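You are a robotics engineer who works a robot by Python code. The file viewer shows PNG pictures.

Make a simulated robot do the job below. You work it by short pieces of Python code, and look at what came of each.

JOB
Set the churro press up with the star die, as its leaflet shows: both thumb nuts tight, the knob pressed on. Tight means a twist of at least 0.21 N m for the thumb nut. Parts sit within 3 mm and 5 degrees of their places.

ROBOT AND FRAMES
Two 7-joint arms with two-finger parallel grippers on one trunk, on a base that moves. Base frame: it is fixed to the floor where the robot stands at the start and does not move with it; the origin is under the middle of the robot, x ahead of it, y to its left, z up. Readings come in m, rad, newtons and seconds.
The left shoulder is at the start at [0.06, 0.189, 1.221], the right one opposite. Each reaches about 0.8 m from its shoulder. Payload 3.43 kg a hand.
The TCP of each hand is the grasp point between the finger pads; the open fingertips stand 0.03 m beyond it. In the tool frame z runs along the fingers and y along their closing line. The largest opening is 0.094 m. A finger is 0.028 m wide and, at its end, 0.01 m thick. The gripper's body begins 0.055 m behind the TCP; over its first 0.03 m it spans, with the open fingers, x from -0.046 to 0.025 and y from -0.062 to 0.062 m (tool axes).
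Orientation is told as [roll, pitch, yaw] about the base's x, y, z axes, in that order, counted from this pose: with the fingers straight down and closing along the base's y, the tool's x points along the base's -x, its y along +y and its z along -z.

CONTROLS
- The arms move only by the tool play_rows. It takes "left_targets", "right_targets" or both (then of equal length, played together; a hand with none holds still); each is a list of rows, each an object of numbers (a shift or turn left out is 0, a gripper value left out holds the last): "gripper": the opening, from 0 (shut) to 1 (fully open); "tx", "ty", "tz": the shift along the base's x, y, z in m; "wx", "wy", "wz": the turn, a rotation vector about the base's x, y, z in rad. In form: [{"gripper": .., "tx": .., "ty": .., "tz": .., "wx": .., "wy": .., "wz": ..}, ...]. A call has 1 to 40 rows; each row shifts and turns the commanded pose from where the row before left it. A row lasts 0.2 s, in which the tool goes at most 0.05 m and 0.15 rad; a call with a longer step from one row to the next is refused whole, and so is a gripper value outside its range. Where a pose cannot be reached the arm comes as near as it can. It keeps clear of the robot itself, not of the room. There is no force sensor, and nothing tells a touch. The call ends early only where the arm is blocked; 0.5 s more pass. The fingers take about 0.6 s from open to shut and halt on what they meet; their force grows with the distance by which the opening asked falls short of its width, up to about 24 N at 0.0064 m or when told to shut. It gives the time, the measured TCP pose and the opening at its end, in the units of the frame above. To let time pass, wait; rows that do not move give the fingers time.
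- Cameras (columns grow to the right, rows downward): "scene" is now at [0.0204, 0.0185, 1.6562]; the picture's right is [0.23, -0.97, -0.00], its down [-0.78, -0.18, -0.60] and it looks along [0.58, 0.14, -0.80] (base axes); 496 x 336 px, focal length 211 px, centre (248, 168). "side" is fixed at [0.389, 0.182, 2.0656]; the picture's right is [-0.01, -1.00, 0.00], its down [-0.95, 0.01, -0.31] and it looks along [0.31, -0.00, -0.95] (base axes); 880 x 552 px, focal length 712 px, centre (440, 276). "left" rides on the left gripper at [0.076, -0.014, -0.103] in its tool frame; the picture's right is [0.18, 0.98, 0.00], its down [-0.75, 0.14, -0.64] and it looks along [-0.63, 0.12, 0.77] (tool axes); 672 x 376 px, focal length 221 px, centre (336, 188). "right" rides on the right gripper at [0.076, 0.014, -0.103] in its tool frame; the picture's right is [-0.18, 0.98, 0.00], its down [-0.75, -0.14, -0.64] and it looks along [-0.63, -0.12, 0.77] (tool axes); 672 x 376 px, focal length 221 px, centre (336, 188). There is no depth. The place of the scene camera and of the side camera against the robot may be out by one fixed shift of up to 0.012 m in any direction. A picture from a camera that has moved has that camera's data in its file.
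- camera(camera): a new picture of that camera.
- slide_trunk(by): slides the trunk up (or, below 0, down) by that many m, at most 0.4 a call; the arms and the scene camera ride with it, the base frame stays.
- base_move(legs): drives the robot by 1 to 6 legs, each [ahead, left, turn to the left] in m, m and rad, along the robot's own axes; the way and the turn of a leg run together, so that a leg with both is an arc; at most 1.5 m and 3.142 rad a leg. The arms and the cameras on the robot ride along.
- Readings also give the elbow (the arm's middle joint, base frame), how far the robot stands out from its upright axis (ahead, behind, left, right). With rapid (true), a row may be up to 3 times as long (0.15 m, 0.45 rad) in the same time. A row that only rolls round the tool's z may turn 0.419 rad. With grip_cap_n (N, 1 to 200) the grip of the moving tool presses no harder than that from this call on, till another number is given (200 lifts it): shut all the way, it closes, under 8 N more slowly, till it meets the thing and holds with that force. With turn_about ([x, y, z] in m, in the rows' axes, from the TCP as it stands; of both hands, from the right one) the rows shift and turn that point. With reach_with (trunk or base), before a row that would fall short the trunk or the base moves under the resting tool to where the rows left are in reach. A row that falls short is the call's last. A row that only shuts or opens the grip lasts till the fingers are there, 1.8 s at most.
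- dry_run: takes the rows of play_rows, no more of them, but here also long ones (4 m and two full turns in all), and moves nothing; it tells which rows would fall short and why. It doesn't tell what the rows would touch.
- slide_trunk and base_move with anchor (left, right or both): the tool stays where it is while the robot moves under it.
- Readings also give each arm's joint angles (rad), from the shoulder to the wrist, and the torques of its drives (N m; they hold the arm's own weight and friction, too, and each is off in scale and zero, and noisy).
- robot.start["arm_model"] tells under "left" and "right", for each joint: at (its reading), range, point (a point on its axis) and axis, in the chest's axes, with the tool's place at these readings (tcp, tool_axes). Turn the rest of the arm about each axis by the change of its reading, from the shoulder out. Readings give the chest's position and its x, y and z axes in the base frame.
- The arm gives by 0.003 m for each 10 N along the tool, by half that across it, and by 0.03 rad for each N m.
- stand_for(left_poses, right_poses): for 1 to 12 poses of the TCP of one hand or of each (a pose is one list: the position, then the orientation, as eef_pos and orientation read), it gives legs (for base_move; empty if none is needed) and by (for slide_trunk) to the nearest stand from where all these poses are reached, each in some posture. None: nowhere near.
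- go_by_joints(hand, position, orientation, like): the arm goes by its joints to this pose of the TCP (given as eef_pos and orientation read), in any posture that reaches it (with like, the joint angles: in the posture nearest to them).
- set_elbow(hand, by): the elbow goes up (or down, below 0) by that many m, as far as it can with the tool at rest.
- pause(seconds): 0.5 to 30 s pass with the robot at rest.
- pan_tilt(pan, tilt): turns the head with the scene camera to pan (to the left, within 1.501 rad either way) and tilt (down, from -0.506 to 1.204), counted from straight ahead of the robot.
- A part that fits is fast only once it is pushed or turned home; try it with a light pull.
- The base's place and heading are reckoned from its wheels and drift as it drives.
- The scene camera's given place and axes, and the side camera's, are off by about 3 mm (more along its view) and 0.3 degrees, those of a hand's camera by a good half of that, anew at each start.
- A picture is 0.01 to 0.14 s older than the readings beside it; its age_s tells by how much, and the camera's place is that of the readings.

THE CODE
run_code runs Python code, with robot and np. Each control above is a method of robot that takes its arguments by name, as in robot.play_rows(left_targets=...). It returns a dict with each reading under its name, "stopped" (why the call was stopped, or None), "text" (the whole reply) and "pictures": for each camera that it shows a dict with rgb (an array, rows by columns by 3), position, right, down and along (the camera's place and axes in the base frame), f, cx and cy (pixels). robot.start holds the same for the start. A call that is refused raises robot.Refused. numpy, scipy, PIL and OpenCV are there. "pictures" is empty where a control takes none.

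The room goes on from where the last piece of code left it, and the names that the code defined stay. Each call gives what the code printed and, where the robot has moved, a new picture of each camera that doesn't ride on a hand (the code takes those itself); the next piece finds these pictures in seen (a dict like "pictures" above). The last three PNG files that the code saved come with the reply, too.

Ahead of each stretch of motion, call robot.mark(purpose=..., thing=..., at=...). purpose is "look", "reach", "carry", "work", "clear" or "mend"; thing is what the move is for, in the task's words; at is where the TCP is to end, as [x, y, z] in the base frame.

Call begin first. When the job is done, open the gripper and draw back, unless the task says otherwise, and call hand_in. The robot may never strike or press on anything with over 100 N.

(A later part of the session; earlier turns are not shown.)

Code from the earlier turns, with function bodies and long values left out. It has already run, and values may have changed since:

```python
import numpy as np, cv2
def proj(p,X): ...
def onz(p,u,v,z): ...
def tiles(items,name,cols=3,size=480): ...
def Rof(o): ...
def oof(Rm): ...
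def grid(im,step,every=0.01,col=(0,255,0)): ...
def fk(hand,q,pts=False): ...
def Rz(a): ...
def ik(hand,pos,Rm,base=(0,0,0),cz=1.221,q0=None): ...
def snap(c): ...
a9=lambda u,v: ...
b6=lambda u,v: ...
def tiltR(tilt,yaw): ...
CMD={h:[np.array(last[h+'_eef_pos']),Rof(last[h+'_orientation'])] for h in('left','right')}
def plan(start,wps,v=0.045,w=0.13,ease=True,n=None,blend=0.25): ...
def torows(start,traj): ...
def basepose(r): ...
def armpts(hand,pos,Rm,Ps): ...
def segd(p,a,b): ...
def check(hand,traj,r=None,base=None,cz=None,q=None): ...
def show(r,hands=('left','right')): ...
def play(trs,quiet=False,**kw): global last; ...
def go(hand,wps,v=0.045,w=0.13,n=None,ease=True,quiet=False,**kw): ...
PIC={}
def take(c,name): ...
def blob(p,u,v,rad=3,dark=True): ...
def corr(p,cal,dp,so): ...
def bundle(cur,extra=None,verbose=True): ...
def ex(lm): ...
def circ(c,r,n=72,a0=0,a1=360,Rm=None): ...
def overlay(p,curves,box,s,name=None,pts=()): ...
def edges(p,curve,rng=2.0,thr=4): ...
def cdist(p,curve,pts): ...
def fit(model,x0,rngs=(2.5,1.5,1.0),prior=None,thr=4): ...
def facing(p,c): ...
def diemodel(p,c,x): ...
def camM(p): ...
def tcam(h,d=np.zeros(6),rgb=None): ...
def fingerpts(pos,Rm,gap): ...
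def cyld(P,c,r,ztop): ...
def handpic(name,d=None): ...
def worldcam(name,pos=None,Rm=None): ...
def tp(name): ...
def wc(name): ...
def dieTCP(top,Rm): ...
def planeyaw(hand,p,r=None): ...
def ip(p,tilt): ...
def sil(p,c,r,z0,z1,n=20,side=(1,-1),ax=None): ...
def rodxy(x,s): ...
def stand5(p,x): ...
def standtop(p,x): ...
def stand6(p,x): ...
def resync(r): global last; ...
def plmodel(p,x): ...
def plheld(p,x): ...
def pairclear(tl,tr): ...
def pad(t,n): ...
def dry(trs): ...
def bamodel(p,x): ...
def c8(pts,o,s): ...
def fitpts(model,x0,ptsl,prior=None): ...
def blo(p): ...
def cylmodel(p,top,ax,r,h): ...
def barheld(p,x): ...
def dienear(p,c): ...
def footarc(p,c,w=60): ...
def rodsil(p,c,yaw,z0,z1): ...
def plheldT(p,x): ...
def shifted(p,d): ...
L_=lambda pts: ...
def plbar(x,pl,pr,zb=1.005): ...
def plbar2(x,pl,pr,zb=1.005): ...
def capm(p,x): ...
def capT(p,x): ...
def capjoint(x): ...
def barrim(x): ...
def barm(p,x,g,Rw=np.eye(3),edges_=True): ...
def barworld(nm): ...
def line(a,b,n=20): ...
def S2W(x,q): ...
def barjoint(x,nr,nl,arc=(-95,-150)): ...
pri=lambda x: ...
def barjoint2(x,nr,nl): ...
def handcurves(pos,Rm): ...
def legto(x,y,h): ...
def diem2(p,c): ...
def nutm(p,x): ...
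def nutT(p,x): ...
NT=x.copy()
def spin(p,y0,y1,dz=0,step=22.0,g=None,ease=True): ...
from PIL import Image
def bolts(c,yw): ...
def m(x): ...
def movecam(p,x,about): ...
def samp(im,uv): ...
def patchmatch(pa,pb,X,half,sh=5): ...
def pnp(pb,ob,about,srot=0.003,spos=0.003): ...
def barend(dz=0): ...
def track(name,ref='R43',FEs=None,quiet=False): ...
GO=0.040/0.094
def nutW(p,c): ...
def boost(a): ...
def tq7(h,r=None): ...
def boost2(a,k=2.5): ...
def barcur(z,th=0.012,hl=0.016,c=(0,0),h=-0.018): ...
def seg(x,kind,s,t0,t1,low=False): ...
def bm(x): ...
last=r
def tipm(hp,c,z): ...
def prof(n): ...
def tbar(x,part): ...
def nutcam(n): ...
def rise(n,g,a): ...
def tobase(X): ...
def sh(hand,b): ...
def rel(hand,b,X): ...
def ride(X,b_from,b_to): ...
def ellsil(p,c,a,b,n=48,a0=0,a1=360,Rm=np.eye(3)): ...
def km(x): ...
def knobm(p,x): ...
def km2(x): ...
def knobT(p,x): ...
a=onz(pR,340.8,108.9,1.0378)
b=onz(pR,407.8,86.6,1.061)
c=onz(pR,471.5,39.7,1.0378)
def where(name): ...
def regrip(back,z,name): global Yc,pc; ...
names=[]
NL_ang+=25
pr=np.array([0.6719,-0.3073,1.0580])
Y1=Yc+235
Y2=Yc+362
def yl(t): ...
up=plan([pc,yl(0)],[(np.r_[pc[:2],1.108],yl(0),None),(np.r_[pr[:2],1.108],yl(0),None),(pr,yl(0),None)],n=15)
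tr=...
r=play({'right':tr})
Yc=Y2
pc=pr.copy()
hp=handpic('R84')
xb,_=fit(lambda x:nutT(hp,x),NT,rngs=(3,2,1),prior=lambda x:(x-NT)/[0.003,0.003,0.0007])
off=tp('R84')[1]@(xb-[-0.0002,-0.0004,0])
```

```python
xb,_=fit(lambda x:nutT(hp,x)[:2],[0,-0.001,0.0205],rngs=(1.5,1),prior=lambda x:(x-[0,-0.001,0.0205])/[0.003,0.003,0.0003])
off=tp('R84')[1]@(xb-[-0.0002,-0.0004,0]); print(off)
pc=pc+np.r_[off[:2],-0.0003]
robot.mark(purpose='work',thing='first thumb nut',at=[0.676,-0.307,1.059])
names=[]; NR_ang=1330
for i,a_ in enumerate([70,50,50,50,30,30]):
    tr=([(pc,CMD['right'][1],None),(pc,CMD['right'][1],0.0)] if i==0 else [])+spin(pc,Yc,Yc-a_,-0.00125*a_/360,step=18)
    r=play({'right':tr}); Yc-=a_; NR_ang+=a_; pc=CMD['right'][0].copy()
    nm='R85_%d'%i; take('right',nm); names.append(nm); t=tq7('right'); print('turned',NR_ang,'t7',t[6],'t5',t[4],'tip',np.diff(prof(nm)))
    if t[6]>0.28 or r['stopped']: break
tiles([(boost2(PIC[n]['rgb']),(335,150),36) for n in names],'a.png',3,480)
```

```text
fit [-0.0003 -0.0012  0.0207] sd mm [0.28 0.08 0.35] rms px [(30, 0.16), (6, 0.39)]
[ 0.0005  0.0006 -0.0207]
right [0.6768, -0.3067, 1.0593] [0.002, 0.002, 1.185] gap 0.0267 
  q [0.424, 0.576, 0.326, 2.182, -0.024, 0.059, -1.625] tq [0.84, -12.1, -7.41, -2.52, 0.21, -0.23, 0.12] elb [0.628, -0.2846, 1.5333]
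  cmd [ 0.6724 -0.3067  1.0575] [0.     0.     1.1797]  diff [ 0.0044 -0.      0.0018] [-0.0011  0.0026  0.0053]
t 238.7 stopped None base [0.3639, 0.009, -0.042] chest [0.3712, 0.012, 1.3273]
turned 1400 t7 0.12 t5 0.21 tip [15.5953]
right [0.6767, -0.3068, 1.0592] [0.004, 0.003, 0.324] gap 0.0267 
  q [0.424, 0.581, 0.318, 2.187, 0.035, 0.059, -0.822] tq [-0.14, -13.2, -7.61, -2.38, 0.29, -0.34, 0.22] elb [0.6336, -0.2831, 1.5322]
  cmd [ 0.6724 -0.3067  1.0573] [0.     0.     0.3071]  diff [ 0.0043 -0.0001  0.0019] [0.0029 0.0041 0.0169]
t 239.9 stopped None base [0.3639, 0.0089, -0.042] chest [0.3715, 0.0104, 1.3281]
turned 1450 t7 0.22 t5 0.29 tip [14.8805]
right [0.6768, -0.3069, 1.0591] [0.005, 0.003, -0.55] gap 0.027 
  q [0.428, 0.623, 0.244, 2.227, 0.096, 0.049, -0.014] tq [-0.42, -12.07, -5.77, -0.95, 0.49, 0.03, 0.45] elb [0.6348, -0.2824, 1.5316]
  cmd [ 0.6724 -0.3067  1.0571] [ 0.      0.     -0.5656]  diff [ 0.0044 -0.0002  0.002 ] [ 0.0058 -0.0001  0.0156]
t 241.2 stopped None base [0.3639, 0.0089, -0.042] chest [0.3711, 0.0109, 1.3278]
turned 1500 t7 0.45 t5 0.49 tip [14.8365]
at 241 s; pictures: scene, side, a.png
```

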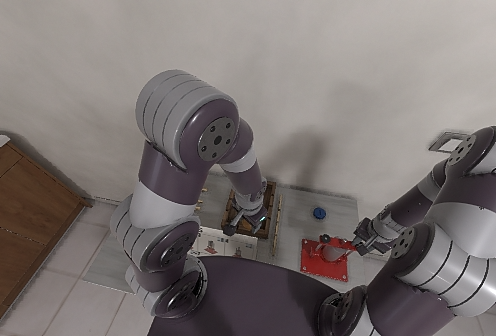

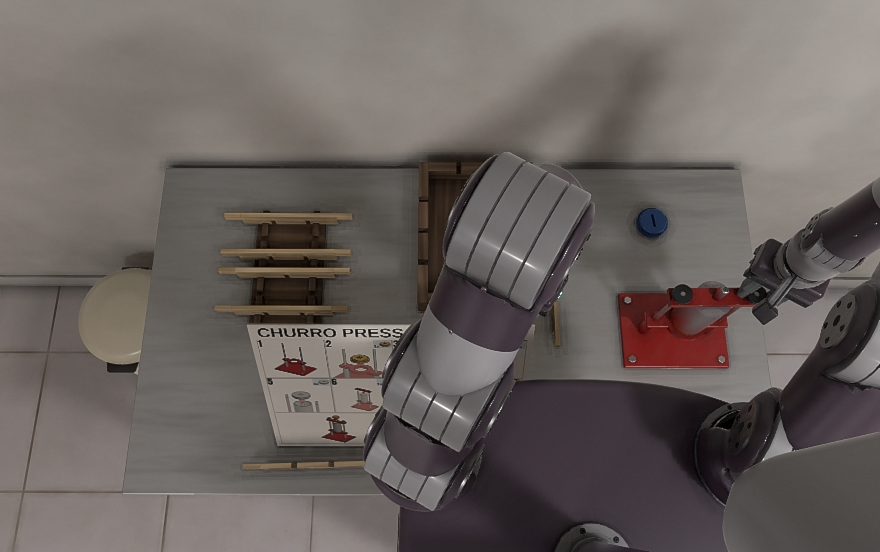

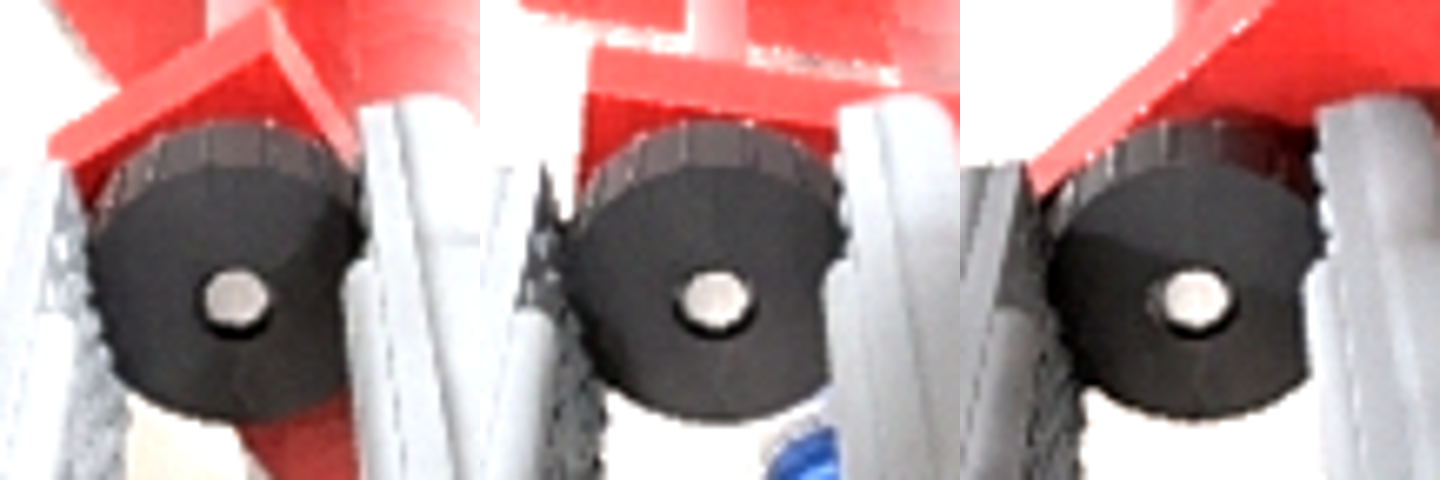

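```python
hl=handpic('L84')
def knobT(p,x):
    c=np.array(x[:3]); return [(p,circ(c+[0,0,0.008],x[3],30,-60,45)),(p,circ(c,x[3],30,-60,45))]
KT,_=fit(lambda x:knobT(hl,x),[0,0,0.0125,0.0235],rngs=(3,2,1.2),prior=lambda x:(x-[0,0,0.0125,0.0235])/[0.003,0.003,0.0002,0.0002])
overlay(hl,[c_ for _,c_ in knobT(hl,KT)]+[circ(KT[:3],KT[3],30,115,235)],(275,105,395,225),6,'a.png')
PL=np.array(last['left_eef_pos']); print(PL,CMD['left'][0],oof(CMD['left'][1]),last['left_orientation'])
offL=PL-CMD['left'][0]
Rl=CMD['left'][1]; yL=float(np.degrees(oof(Rl)[2])); Rl=tiltR(0,yL)
HK=np.array([b[0],b[1],1.061+0.041+0.022])-offL; print(HK)
PK=np.array([0.62,-0.50,1.085]); Rp=tiltR(0,22)
trR=[(pc,CMD['right'][1],0.045/0.094)]+plan([pc,CMD['right'][1]],[(pc+[0,-0.002,0.03],CMD['right'][1],None),(PK,Rp,None)],n=9,v=0.04)
trL=[(CMD['left'][0],Rl,None)]*3+plan([CMD['left'][0],Rl],[(HK+[0,0.03,0.026],Rl,None),(HK,Rl,None)],v=0.042)
print(len(trR),len(trL),pairclear(trL,trR))
for t in trR: print(np.round(t[0],3),end=' ')
dry({'left':trL+[(HK-[0,0,0.045],Rl,None)],'right':trR})
q=check('left',[(HK,Rl,None),(HK-[0,0,0.05],Rl,None)])
```

```text
fit [ 0.0028 -0.0008  0.0125  0.0219] sd mm [0.29 0.08 0.2  0.23] rms px [(11, 0.5), (30, 0.17)]
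[0.6471 0.0702 1.1506] [0.6433 0.0718 1.15  ] [ 0.      0.     -0.6005] [0.002, -0.003, -0.597]
[ 0.6727 -0.2492  1.1234]
10 13 [0.22, 0.22, 0.252, 0.266, 0.257, 0.25, 0.235, 0.22, 0.202, 0.174, 0.138, 0.115, 0.105]
[ 0.672 -0.307  1.057] [ 0.672 -0.309  1.079] [ 0.666 -0.331  1.087] [ 0.659 -0.359  1.087] [ 0.651 -0.386  1.086] [ 0.644 -0.414  1.086] [ 0.636 -0.441  1.086] [ 0.629 -0.468  1.085] [ 0.623 -0.49   1.085] [ 0.62  -0.5    1.085] every row is in reach
[ 0.673 -0.249  1.123] [-1.04  1.01 -0.12  1.41  0.    0.84  0.49] err 0.000 0.00 rod 0.111 body elb [ 0.57 -0.05  1.48] minz 1.178
[ 0.673 -0.249  1.073] [-1.04  1.11 -0.09  1.38  0.    0.75  0.49] err 0.000 0.00 rod 0.061 body elb [ 0.58 -0.06  1.45] minz 1.128
at 241 s; pictures: scene, side, a.png
```

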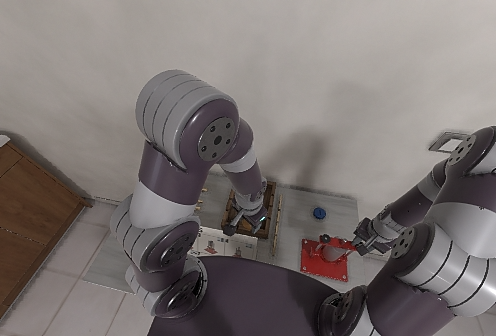

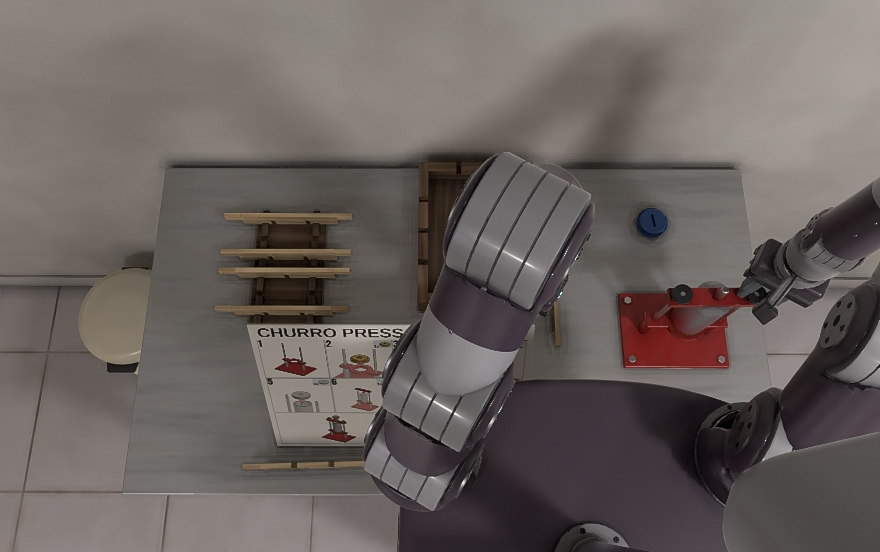

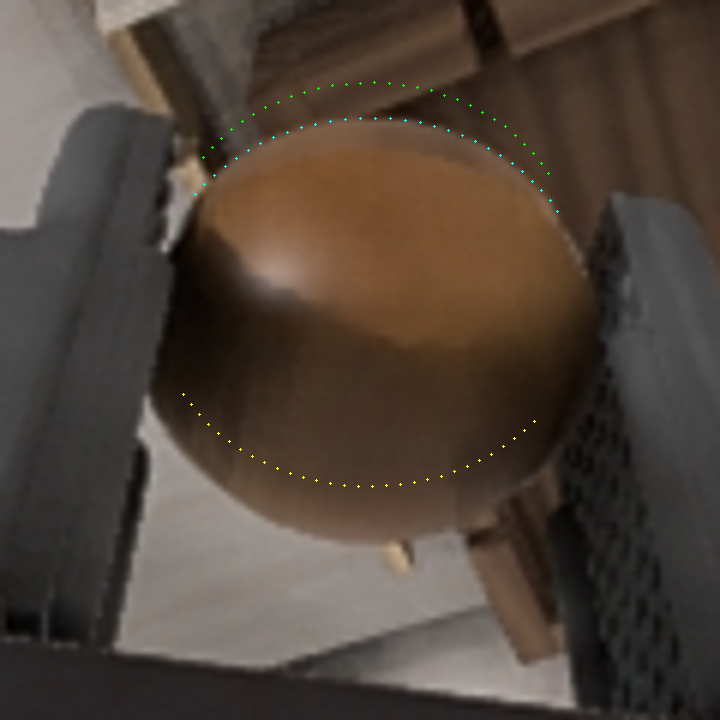

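```python
HK=np.array([b[0],b[1],1.061+0.041+0.012])-offL
trL=[(CMD['left'][0],Rl,None)]*3+plan([CMD['left'][0],Rl],[(HK+[0,0.025,0.03],Rl,None),(HK,Rl,None)],v=0.042)
assert dry({'left':trL,'right':trR})
robot.mark(purpose='carry',thing='knob',at=[0.6765,-0.251,1.085])
r=play({'left':trL,'right':trR})
take('right','R86'); take('left','L86'); take('side','D86')
o=Image.new('RGB',(1344,1504)); o.paste(Image.fromarray(PIC['R86']['rgb']).resize((1344,752),Image.LANCZOS),(0,0)); o.paste(Image.fromarray(PIC['L86']['rgb']).resize((1344,752),Image.LANCZOS),(0,752)); o.save('a.png')
```

```text
every row is in reach
left [0.6782, -0.2501, 1.1145] [0.002, -0.003, -0.597] gap 0.0459 
  q [-1.038, 1.012, -0.077, 1.382, -0.003, 0.819, 0.483] tq [0.32, -11.99, -7.93, -3.46, 0.1, 0.06, 0.05] elb [0.5689, -0.0494, 1.4786]
  cmd [ 0.6727 -0.2492  1.1134] [ 0.      0.     -0.6005]  diff [ 0.0055 -0.0009  0.0011] [-0.     -0.0036  0.0035]
right [0.6233, -0.5009, 1.0835] [0.01, 0.002, 0.395] gap 0.045 
  q [0.97, 0.707, 0.133, 1.923, 0.0, 0.384, -1.403] tq [-0.07, -14.98, -7.97, -2.83, 0.04, -0.06, -0.07] elb [0.5548, -0.3835, 1.5276]
  cmd [ 0.62  -0.5    1.085] [0.    0.    0.384]  diff [ 0.0033 -0.0009 -0.0015] [0.0085 0.0056 0.011 ]
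t 245.1 stopped None base [0.3639, 0.0089, -0.042] chest [0.3715, 0.0078, 1.327]
at 245 s; pictures: scene, side, a.png
```

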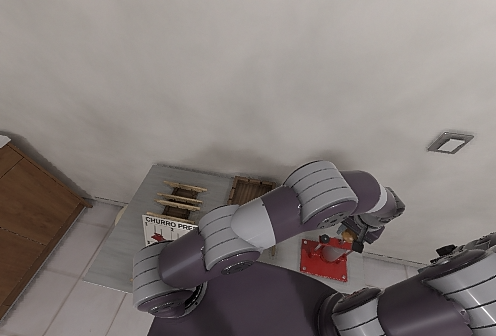

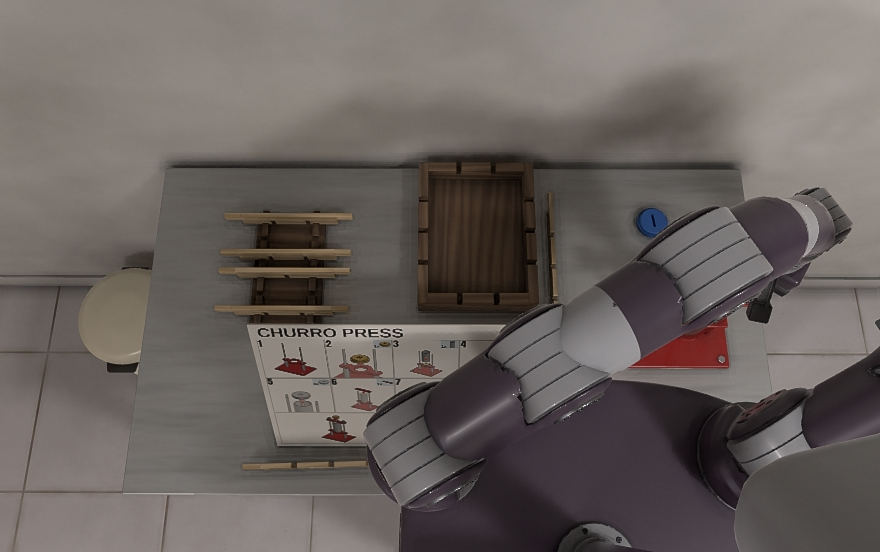

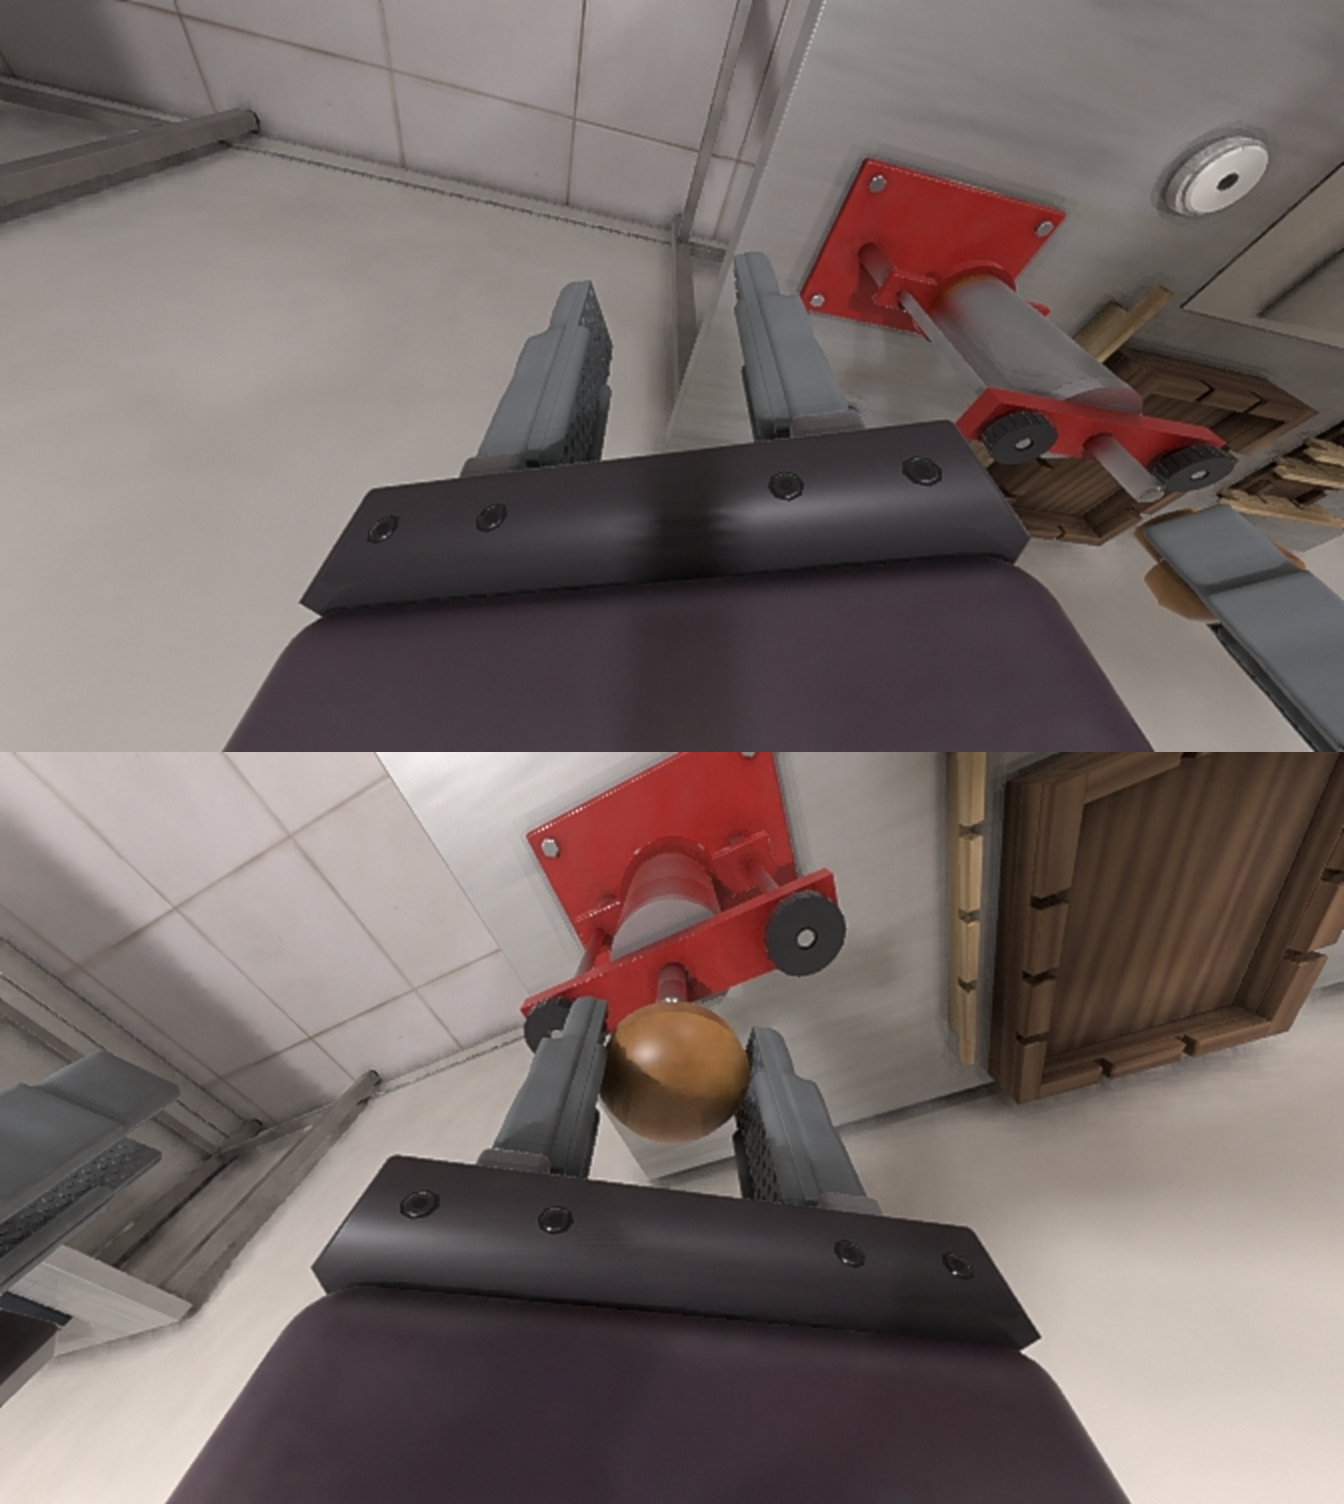

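```python
pR=wc('R86'); pL=wc('L86'); PL,RmL=tp('L86'); hl=handpic('L86')
def knobT(p,x):
    c=np.array(x[:3]); return [(p,circ(c+[0,0,0.008],x[3],30,-60,45)),(p,circ(c,x[3],30,-60,45))]
KT,_=fit(lambda x:knobT(hl,x),[-0.001,0,0.0125,0.0235],rngs=(1.5,1.0),prior=lambda x:(x-[0,0,0.0125,0.0235])/[0.003,0.003,0.0002,0.0002])
kc=PL+RmL@KT[:3]; st=PL+RmL@(KT[:3]+[0,0,0.0285]); print('knob band top centre',kc,'stem bottom',st,'rod',b)
cur=[circ(b,0.0045,16),circ(st,0.013,30),circ(kc,KT[3],40),circ(kc-[0,0,0.008],KT[3],40),circ(a,0.003,12),circ(c,0.003,12)]
overlay(pR,cur,(490,200,672,330),7,'a.png')
overlay(pL,[cv for _,cv in sil(pL,b,0.006,1.026,1.059,10)]+[circ(kc-[0,0,0.008],KT[3],40),circ(kc,KT[3],40),circ(a,0.003,12)],(280,70,430,205),8,'b.png')
```

```text
fit [-0.0021  0.0004  0.0125  0.0239] sd mm [0.4  0.11 0.2  0.35] rms px [(12, 0.58), (27, 0.42)]
knob band top centre [ 0.6802 -0.2509  1.102 ] stem bottom [ 0.6803 -0.2509  1.0735] rod [ 0.6765 -0.2508  1.061 ]
at 245 s; pictures: a.png, b.png
```

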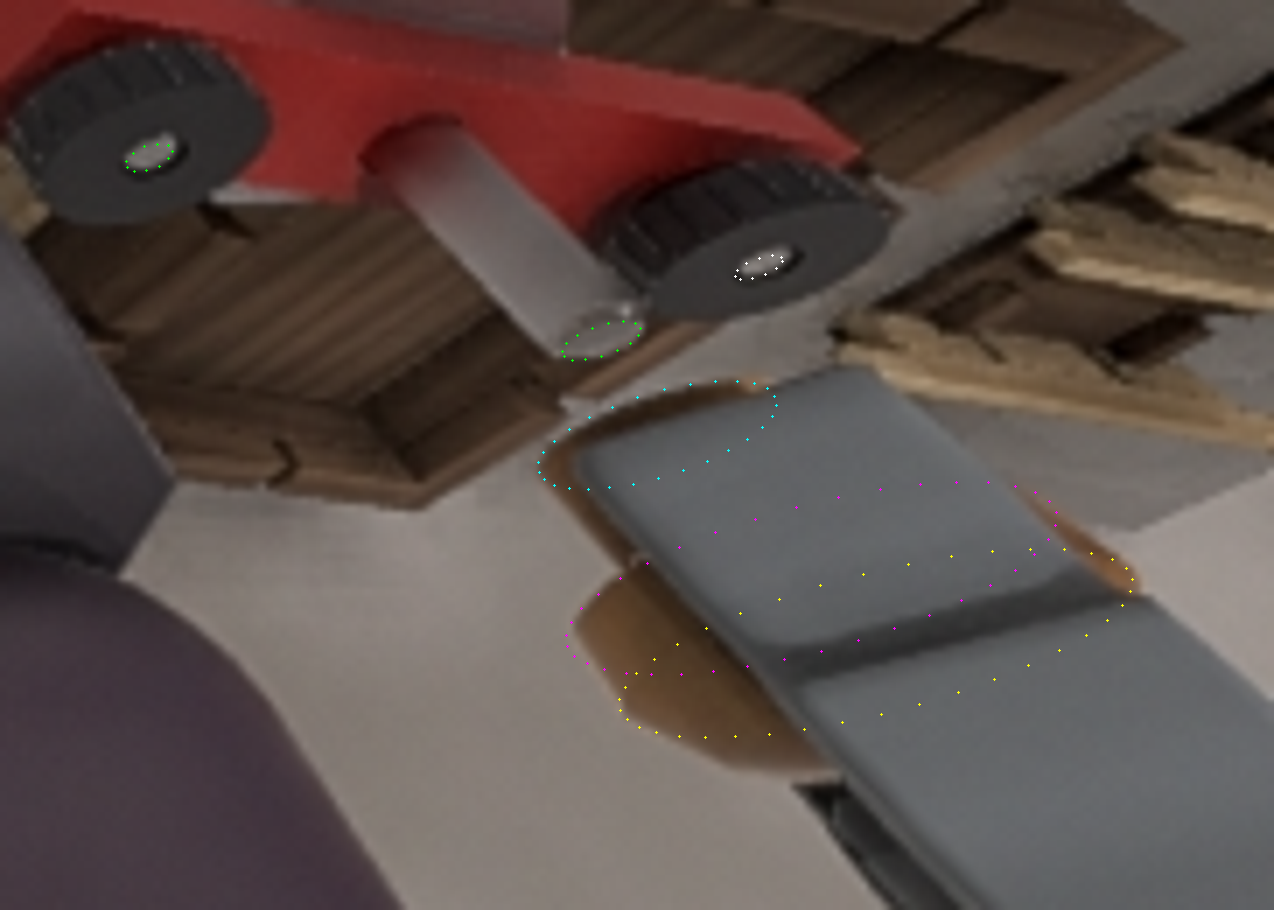

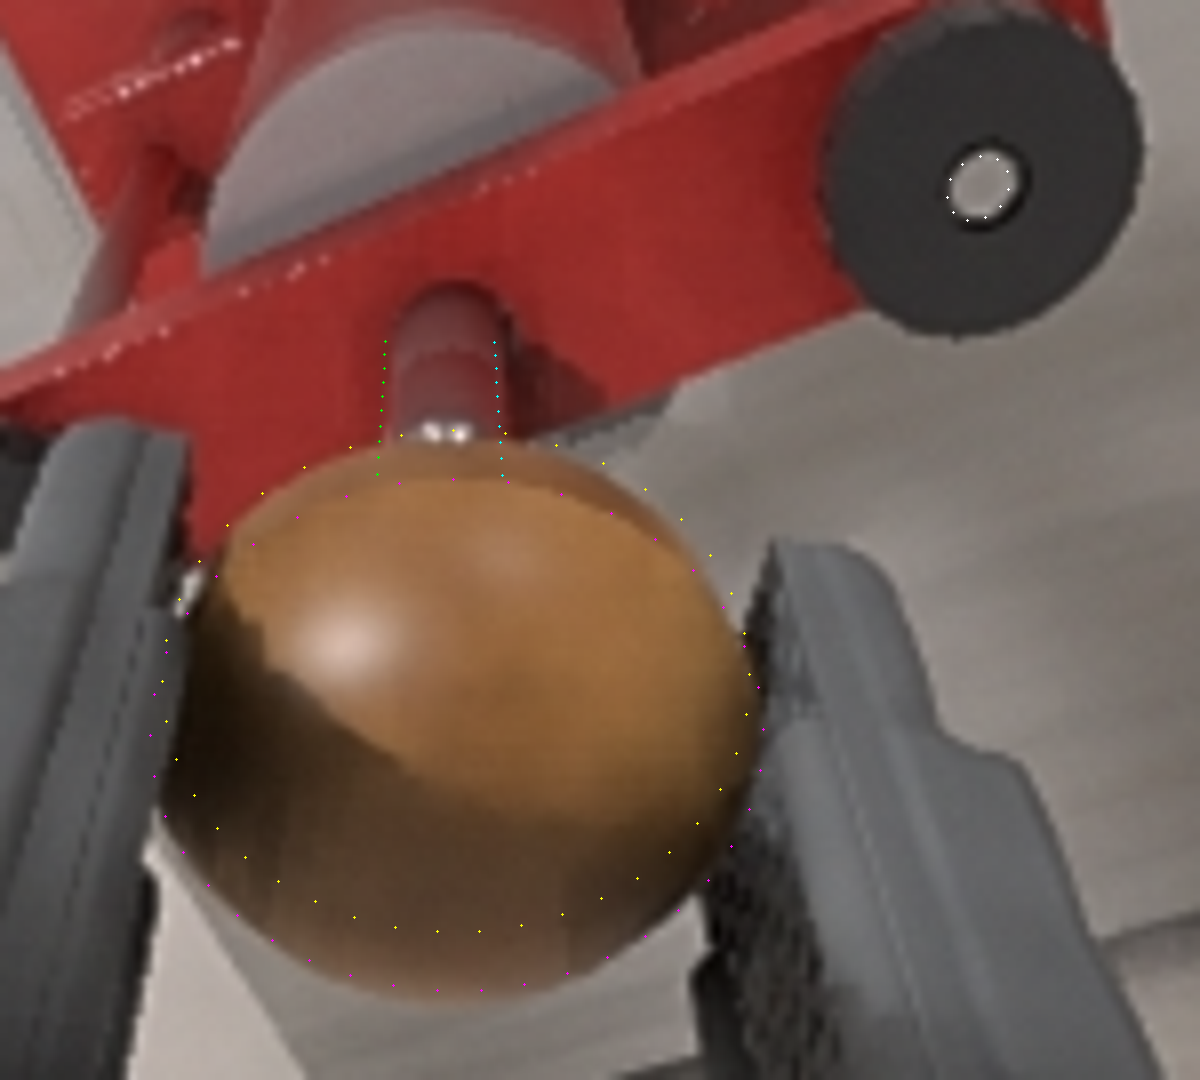

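```python
def lat(p,c_):
    d=np.array(c_[:2])-p['position'][:2]; d/=np.linalg.norm(d); return np.array([-d[1],d[0]])
nR=lat(pR,b); nL=lat(pL,b); print(nR,nL)
sR,_=fit(lambda x:sil(pR,b[:2]+nR*x[0],x[1],1.040,1.058,14),[0,0.006],rngs=(2,1.2))
sL,_=fit(lambda x:sil(pL,b[:2]+nL*x[0],x[1],1.030,1.050,14),[0.0008,0.006],rngs=(2,1.2))
k2=kc[:2]
kR,_=fit(lambda x:sil(pR,k2+nR*x[0],x[1],kc[2]-0.007,kc[2]-0.001,8),[0,0.0237],rngs=(2,1.2))
stm=min(sil(pR,k2,0.013,st[2]+0.002,st[2]+0.009,8),key=lambda s:proj(pR,s[1])[:,0].mean()); side=1 if np.allclose(stm[1],sil(pR,k2,0.013,st[2]+0.002,st[2]+0.009,8)[0][1]) else -1
rs,_=fit(lambda x:sil(pR,k2+nR*kR[0],x[0],st[2]+0.002,st[2]+0.009,8,side=(side,)),[0.013],rngs=(2,1.2))
f_=facing(pL,kc)
kL,_=fit(lambda x:[(pL,circ(np.r_[k2+nL*x[0]+np.array([nL[1],-nL[0]])*x[1],kc[2]],x[2],40,f_-50,f_+60)),(pL,circ(np.r_[k2+nL*x[0]+np.array([nL[1],-nL[0]])*x[1],kc[2]],x[2],40,f_+100,f_+130)),(pL,circ(np.r_[k2+nL*x[0]+np.array([nL[1],-nL[0]])*x[1],kc[2]],x[2],40,f_-130,f_-100))],[0,0,0.0237],rngs=(1.5,1),prior=lambda x:(x[2]-0.0237)/0.0002)
dR=(b[:2]@nR+sR[0])-(k2@nR+kR[0]); dL=(b[:2]@nL+sL[0])-(k2@nL+kL[0]); dxy=np.linalg.solve(np.array([nR,nL]),[dR,dL]); print(dR,dL,'move',dxy)
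```

```text
[-0.9001  0.4358] [0.4076 0.9132]
fit [0.0006 0.0063] sd mm [0.06 0.06] rms px [(14, 0.08), (12, 0.13)]
fit [0.0007 0.0061] sd mm [0.05 0.05] rms px [(14, 0.2), (14, 0.06)]
fit [0.0006 0.0232] sd mm [0.09 0.09] rms px [(8, 0.36), (8, 0.42)]
fit [0.0137] sd mm [0.09] rms px [(8, 0.04)]
fit [-0.0003 -0.0001  0.0238] sd mm [0.03 0.04 0.03] rms px [(33, 0.26), (40, 0.15), (33, 0.4)]
0.0033165462397611867 -0.00034819990041457666 move [-0.0032  0.001 ]
at 245 s; pictures: none, as the robot has not moved
```

```python
pk=CMD['left'][0]+[dxy[0],dxy[1],-0.0105]
r=play({'left':[(pk+[0,0,0.006],Rl,None),(pk+[0,0,0.002],Rl,None),(pk,Rl,None)]})
def lineup(nR_,nL_):
    pR=wc(nR_); pL=wc(nL_); PL,RmL=tp(nL_)
    kc=PL+RmL@KT[:3]; k2=kc[:2]
    sR,_=fit(lambda x:sil(pR,b[:2]+nR*x[0],x[1],1.038,1.052,14),[0.0006,0.0062],rngs=(2,1.2),prior=lambda x:(x[1]-0.0063)/0.0001)
    sL,_=fit(lambda x:sil(pL,b[:2]+nL*x[0],x[1],1.027,1.040,14),[0.0007,0.006],rngs=(2,1.2),prior=lambda x:(x[1]-0.0061)/0.0001)
    kR,_=fit(lambda x:sil(pR,k2+nR*x[0],x[1],kc[2]-0.007,kc[2]-0.001,8)+sil(pR,k2+nR*x[0],0.0137,kc[2]-0.0265,kc[2]-0.0195,8,side=(side,)),[0.0006,0.0232],rngs=(2.5,1.5,1.2),prior=lambda x:(x[1]-0.0232)/0.0001)
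    dR=(b[:2]@nR+sR[0])-(k2@nR+kR[0]); dL=(b[:2]@nL+sL[0])-(k2@nL+kL[0]); d=np.linalg.solve(np.array([nR,nL]),[dR,dL]); print('move',d,'band top z',kc[2])
    st=np.r_[k2+nR*kR[0],kc[2]-0.0285]
    overlay(pR,[circ(b,0.0045,16),circ(st,0.0137,30),circ(st+[0,0,0.0285],0.0232,40),circ(st+[0,0,0.0205],0.0232,40),circ(a,0.003,12),circ(c,0.003,12)],(490,200,672,330),7,'a.png')
    overlay(pL,[cv for _,cv in sil(pL,b[:2]+nL*sL[0],0.006,1.026,1.045,10)]+[circ(kc,KT[3],40),circ(a,0.003,12)],(280,70,430,205),6,'b.png')
    return d
take('right','R87'); take('left','L87'); d=lineup('R87','L87')
```

```text
left [0.6747, -0.2487, 1.1026] [0.001, -0.003, -0.597] gap 0.0459 
  q [-1.044, 1.028, -0.054, 1.393, -0.003, 0.77, 0.489] tq [0.57, -11.77, -7.97, -3.38, 0.19, 0.05, 0.03] elb [0.5724, -0.0546, 1.4773]
  cmd [ 0.6695 -0.2482  1.1029] [ 0.      0.     -0.6005]  diff [ 0.0052 -0.0005 -0.0003] [-0.0009 -0.003   0.0035]
t 246.1 stopped None base [0.3639, 0.0089, -0.042] chest [0.371, 0.0089, 1.3358]
fit [0.0005 0.0063] sd mm [0.05 0.05] rms px [(14, 0.08), (14, 0.09)]
fit [0.0008 0.0071] sd mm [0.09 0.09] rms px [(6, 0.17), (9, 0.31)]
fit [0.0018 0.0225] sd mm [0.09 0.09] rms px [(8, 0.29), (4, 0.28), (6, 0.67)]
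move [ 0.0015 -0.0008] band top z 1.090143514393054
at 246 s; pictures: scene, side, a.png, b.png
```

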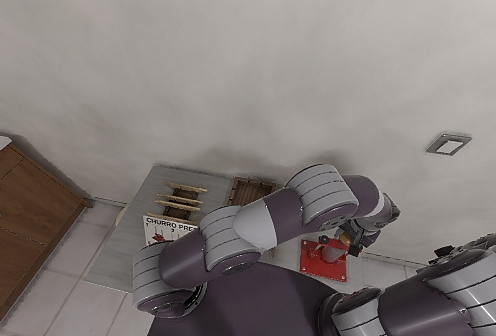

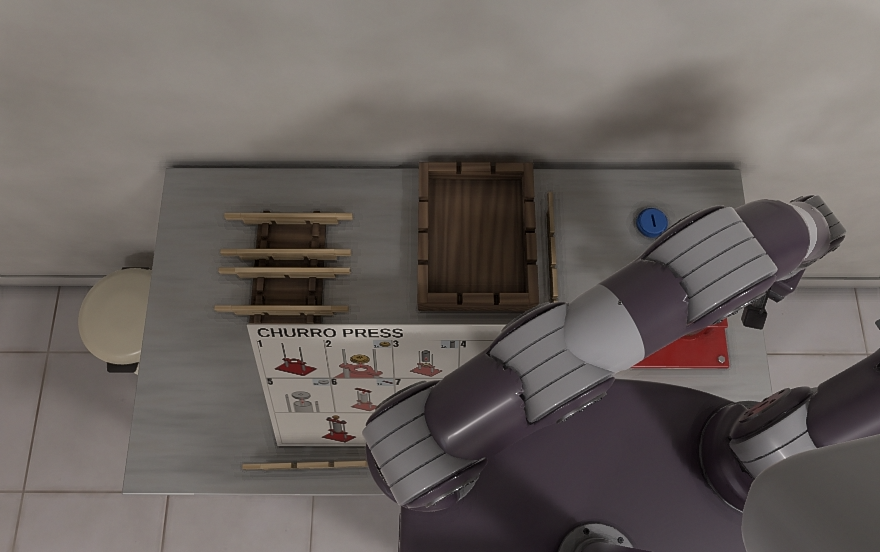

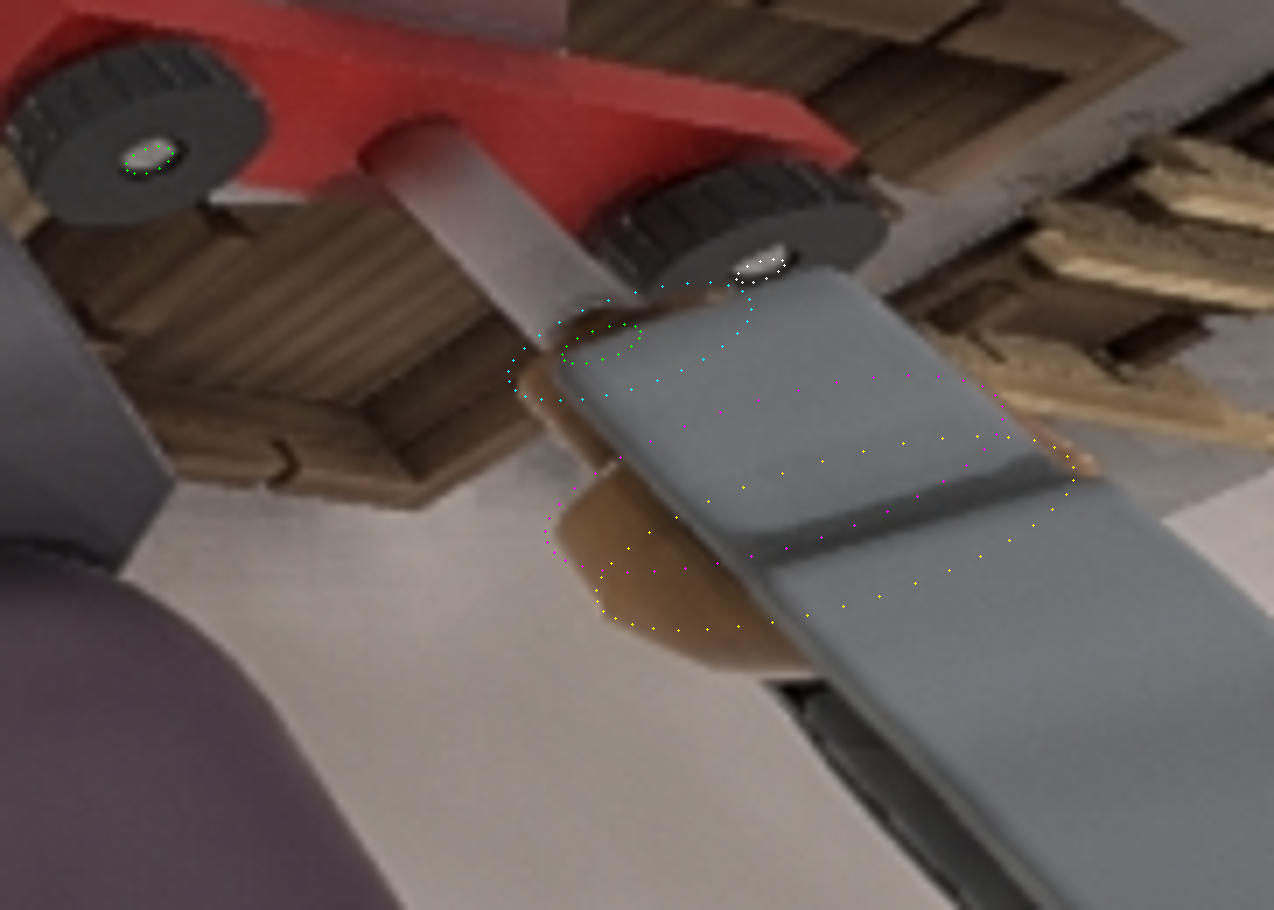

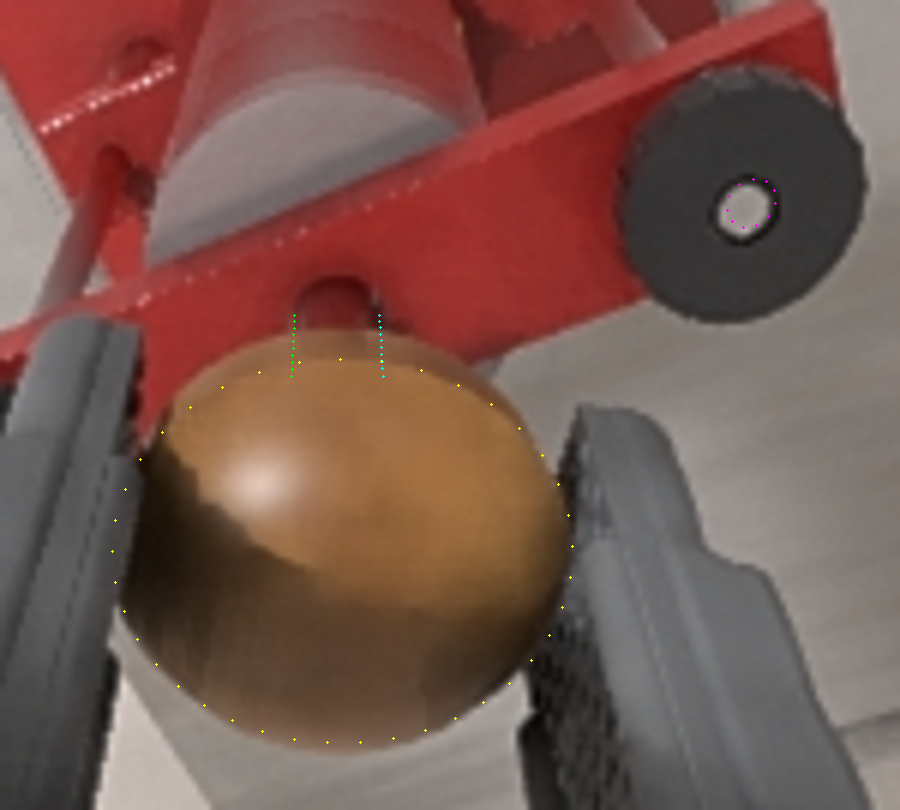

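```python
p0=wc('R86'); p1=wc('R87'); q0=wc('L86'); q1=wc('L87'); PL1,_=tp('L87'); PL0,RmL0=tp('L86')
ob=[]
for X,h in [(a,0.013),(onz(q0,275.5,47.5,0.8125),0.012),(onz(q0,487,82,0.845),0.012),(onz(q0,416,61,1.0245),0.004)]:
    u,s=patchmatch(q0,q1,X,h); print(np.round(u-proj(q1,X),2),round(s,3)); ob.append((X,u,0.15 if s>0.95 else 0.6))
x=pnp(q1,ob,PL1,srot=0.002); print('left hand moved by',PL1+x[:3]-PL0)
# right view: edges of the knob and the finger
kc0=PL0+RmL0@KT[:3]
def km3(p,x):
    k=kc0+np.r_[nR*x[0],x[1]]; f=facing(p,k)
    return sil(p,k[:2],x[2],k[2]-0.007,k[2]-0.001,8)+[(p,circ(k-[0,0,0.008],x[2],10,f+55,f+85) if proj(p,circ(k,x[2],2,f+55,f+85))[0,0]<proj(p,k)[0] else circ(k-[0,0,0.008],x[2],10,f-85,f-55))]+sil(p,k[:2],x[3],k[2]-0.026,k[2]-0.019,8,side=(side,))
xa,_=fit(lambda x:km3(p0,x),[0.0006,0,0.0235,0.0137],rngs=(2,1.2))
xb_,_=fit(lambda x:km3(p1,x),[0.0055,-0.0108,xa[2],xa[3]],rngs=(2,1.2),prior=lambda x:(x[2:]-xa[2:])/0.00005)
print('lateral',xb_[0]-xa[0],'wanted',0.0033+0.0006-xa[0],'dz',xb_[1]-xa[1])
o=Image.new('RGB',(1400,700)); o.paste(overlay(p0,[cv for _,cv in km3(p0,xa)],(560,225,660,325),7),(0,0)); o.paste(overlay(p1,[cv for _,cv in km3(p1,xb_)],(555,210,655,310),7),(700,0)); o.save('a.png')
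```

```text
[-1.91  1.64] 0.996
[-0.41  0.99] 0.988
[-1.71  0.5 ] 0.983
[-2.27  1.76] 0.995
pnp mm/mrad [-1.24  1.35  1.32  0.99 -1.4  -0.74] sd [0.23 0.13 0.37 0.71 0.89 0.79] res [-0.4 -1.2 -0.2  0.   0.3  0.3  0.3  0.8]
left hand moved by [-0.0047  0.0027 -0.0106]
fit [ 0.0006 -0.0006  0.0231  0.0138] sd mm [0.08 0.13 0.08 0.12] rms px [(8, 0.36), (8, 0.42), (10, 0.24), (8, 0.04)]
fit [ 0.0064 -0.0116  0.0231  0.0137] sd mm [0.08 0.14 0.05 0.1 ] rms px [(8, 0.44), (7, 0.53), (10, 0.13), (6, 0.42)]
lateral 0.005747074771065237 wanted 0.0032722013828275854 dz -0.010976194809526127
at 246 s; pictures: a.png
```

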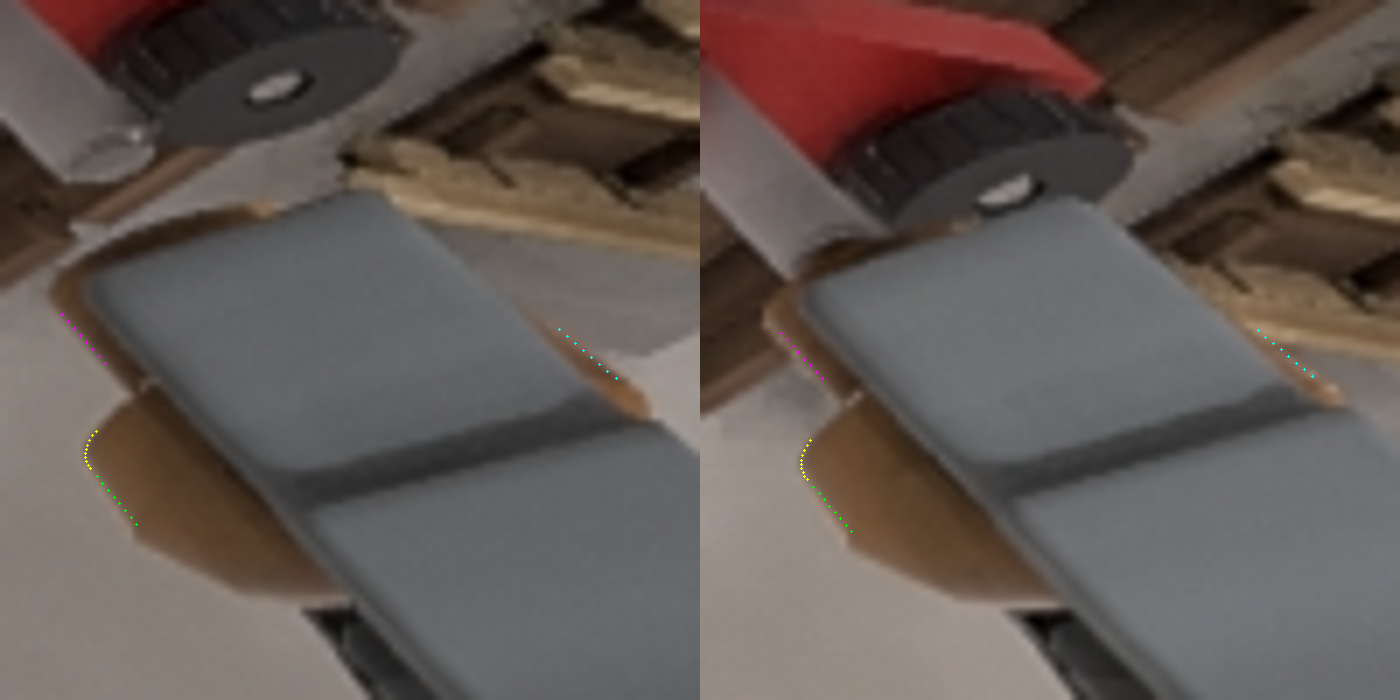

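```python
pk=CMD['left'][0]+[0.0016,-0.0015,0]
r=play({'left':[(pk,Rl,None),(pk-[0,0,0.001],Rl,None),(pk-[0,0,0.003],Rl,None),(pk-[0,0,0.0055],Rl,None),(pk-[0,0,0.008],Rl,None)]}); pk=CMD['left'][0].copy()
take('right','R88'); take('left','L88')
def kstate(nr,nl,g):
    q1=wc(nl); PL1,_=tp(nl); ob=[]
    for X,h in [(a,0.013),(onz(q0,275.5,47.5,0.8125),0.012),(onz(q0,487,82,0.845),0.012),(onz(q0,416,61,1.0245),0.004)]:
        u,s=patchmatch(q0,q1,X,h); ob.append((X,u,0.15 if s>0.95 else 0.6))
    x=pnp(q1,ob,PL1,srot=0.003); mv=PL1+x[:3]-PL0; print('left hand moved by',mv,'(aim -0.0032 0.0010), cmd dz',PIC[nl]['cmd'][0][2]-PIC['L86']['cmd'][0][2])
    p1=wc(nr); xb_,_=fit(lambda x:km3(p1,x),[0.0039,mv[2]-0.0006+g,xa[2],xa[3]],rngs=(2,1.2),prior=lambda x:(x[2:]-xa[2:])/0.00005)
    print('knob lateral',xb_[0]-xa[0],'(aim 0.0033) dz',xb_[1]-xa[1],'stem bottom',1.0735+xb_[1])
    hl=handpic(nl); kt,_=fit(lambda x:knobT(hl,x)[1:],KT,rngs=(2,1.0),prior=lambda x:(x-KT)/[0.00005,0.003,0.003,0.00005]); print('slip in the grip',kt[2]-KT[2])
    o=Image.new('RGB',(1400,700)); o.paste(overlay(p1,[cv for _,cv in km3(p1,xb_)],(520,190,660,330),5),(0,0)); o.paste(overlay(hl,[cv for _,cv in knobT(hl,kt)],(270,70,410,210),5),(700,0)); o.save('a.png')
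kstate('R88','L88',0)
```

```text
left [0.6763, -0.2487, 1.0934] [0.001, -0.003, -0.597] gap 0.0459 
  q [-1.042, 1.051, -0.049, 1.375, -0.003, 0.761, 0.489] tq [0.4, -12.22, -8.0, -3.37, 0.11, 0.06, 0.06] elb [0.5763, -0.0581, 1.4702]
  cmd [ 0.6711 -0.2497  1.0949] [ 0.      0.     -0.6005]  diff [ 0.0052  0.001  -0.0015] [-0.0009 -0.003   0.0035]
t 247.5 stopped None base [0.3639, 0.0089, -0.042] chest [0.3711, 0.0088, 1.3358]
pnp mm/mrad [-0.83 -0.19  1.56  1.45 -0.17  0.62] sd [0.2  0.12 0.34 0.68 0.8  0.78] res [ 0.1 -0.6 -0.2 -0.   0.3  0.  -0.1  0.6]
left hand moved by [-0.0027  0.0012 -0.0195] (aim -0.0032 0.0010), cmd dz -0.01849999999999996
fit [ 0.0032 -0.0206  0.0225  0.0138] sd mm [0.07 0.21 0.08 0.07] rms px [(8, 0.34), (7, 0.23), (8, 0.57), (8, 0.15)]
knob lateral 0.002533387117410301 (aim 0.0033) dz -0.019916336660828773 stem bottom 1.0529398085875938
fit [-0.0021  0.0002  0.0124  0.0239] sd mm [0.04 0.09 0.01 0.04] rms px [(27, 0.26)]
slip in the grip -5.658920146255422e-05
at 247 s; pictures: scene, side, a.png
```

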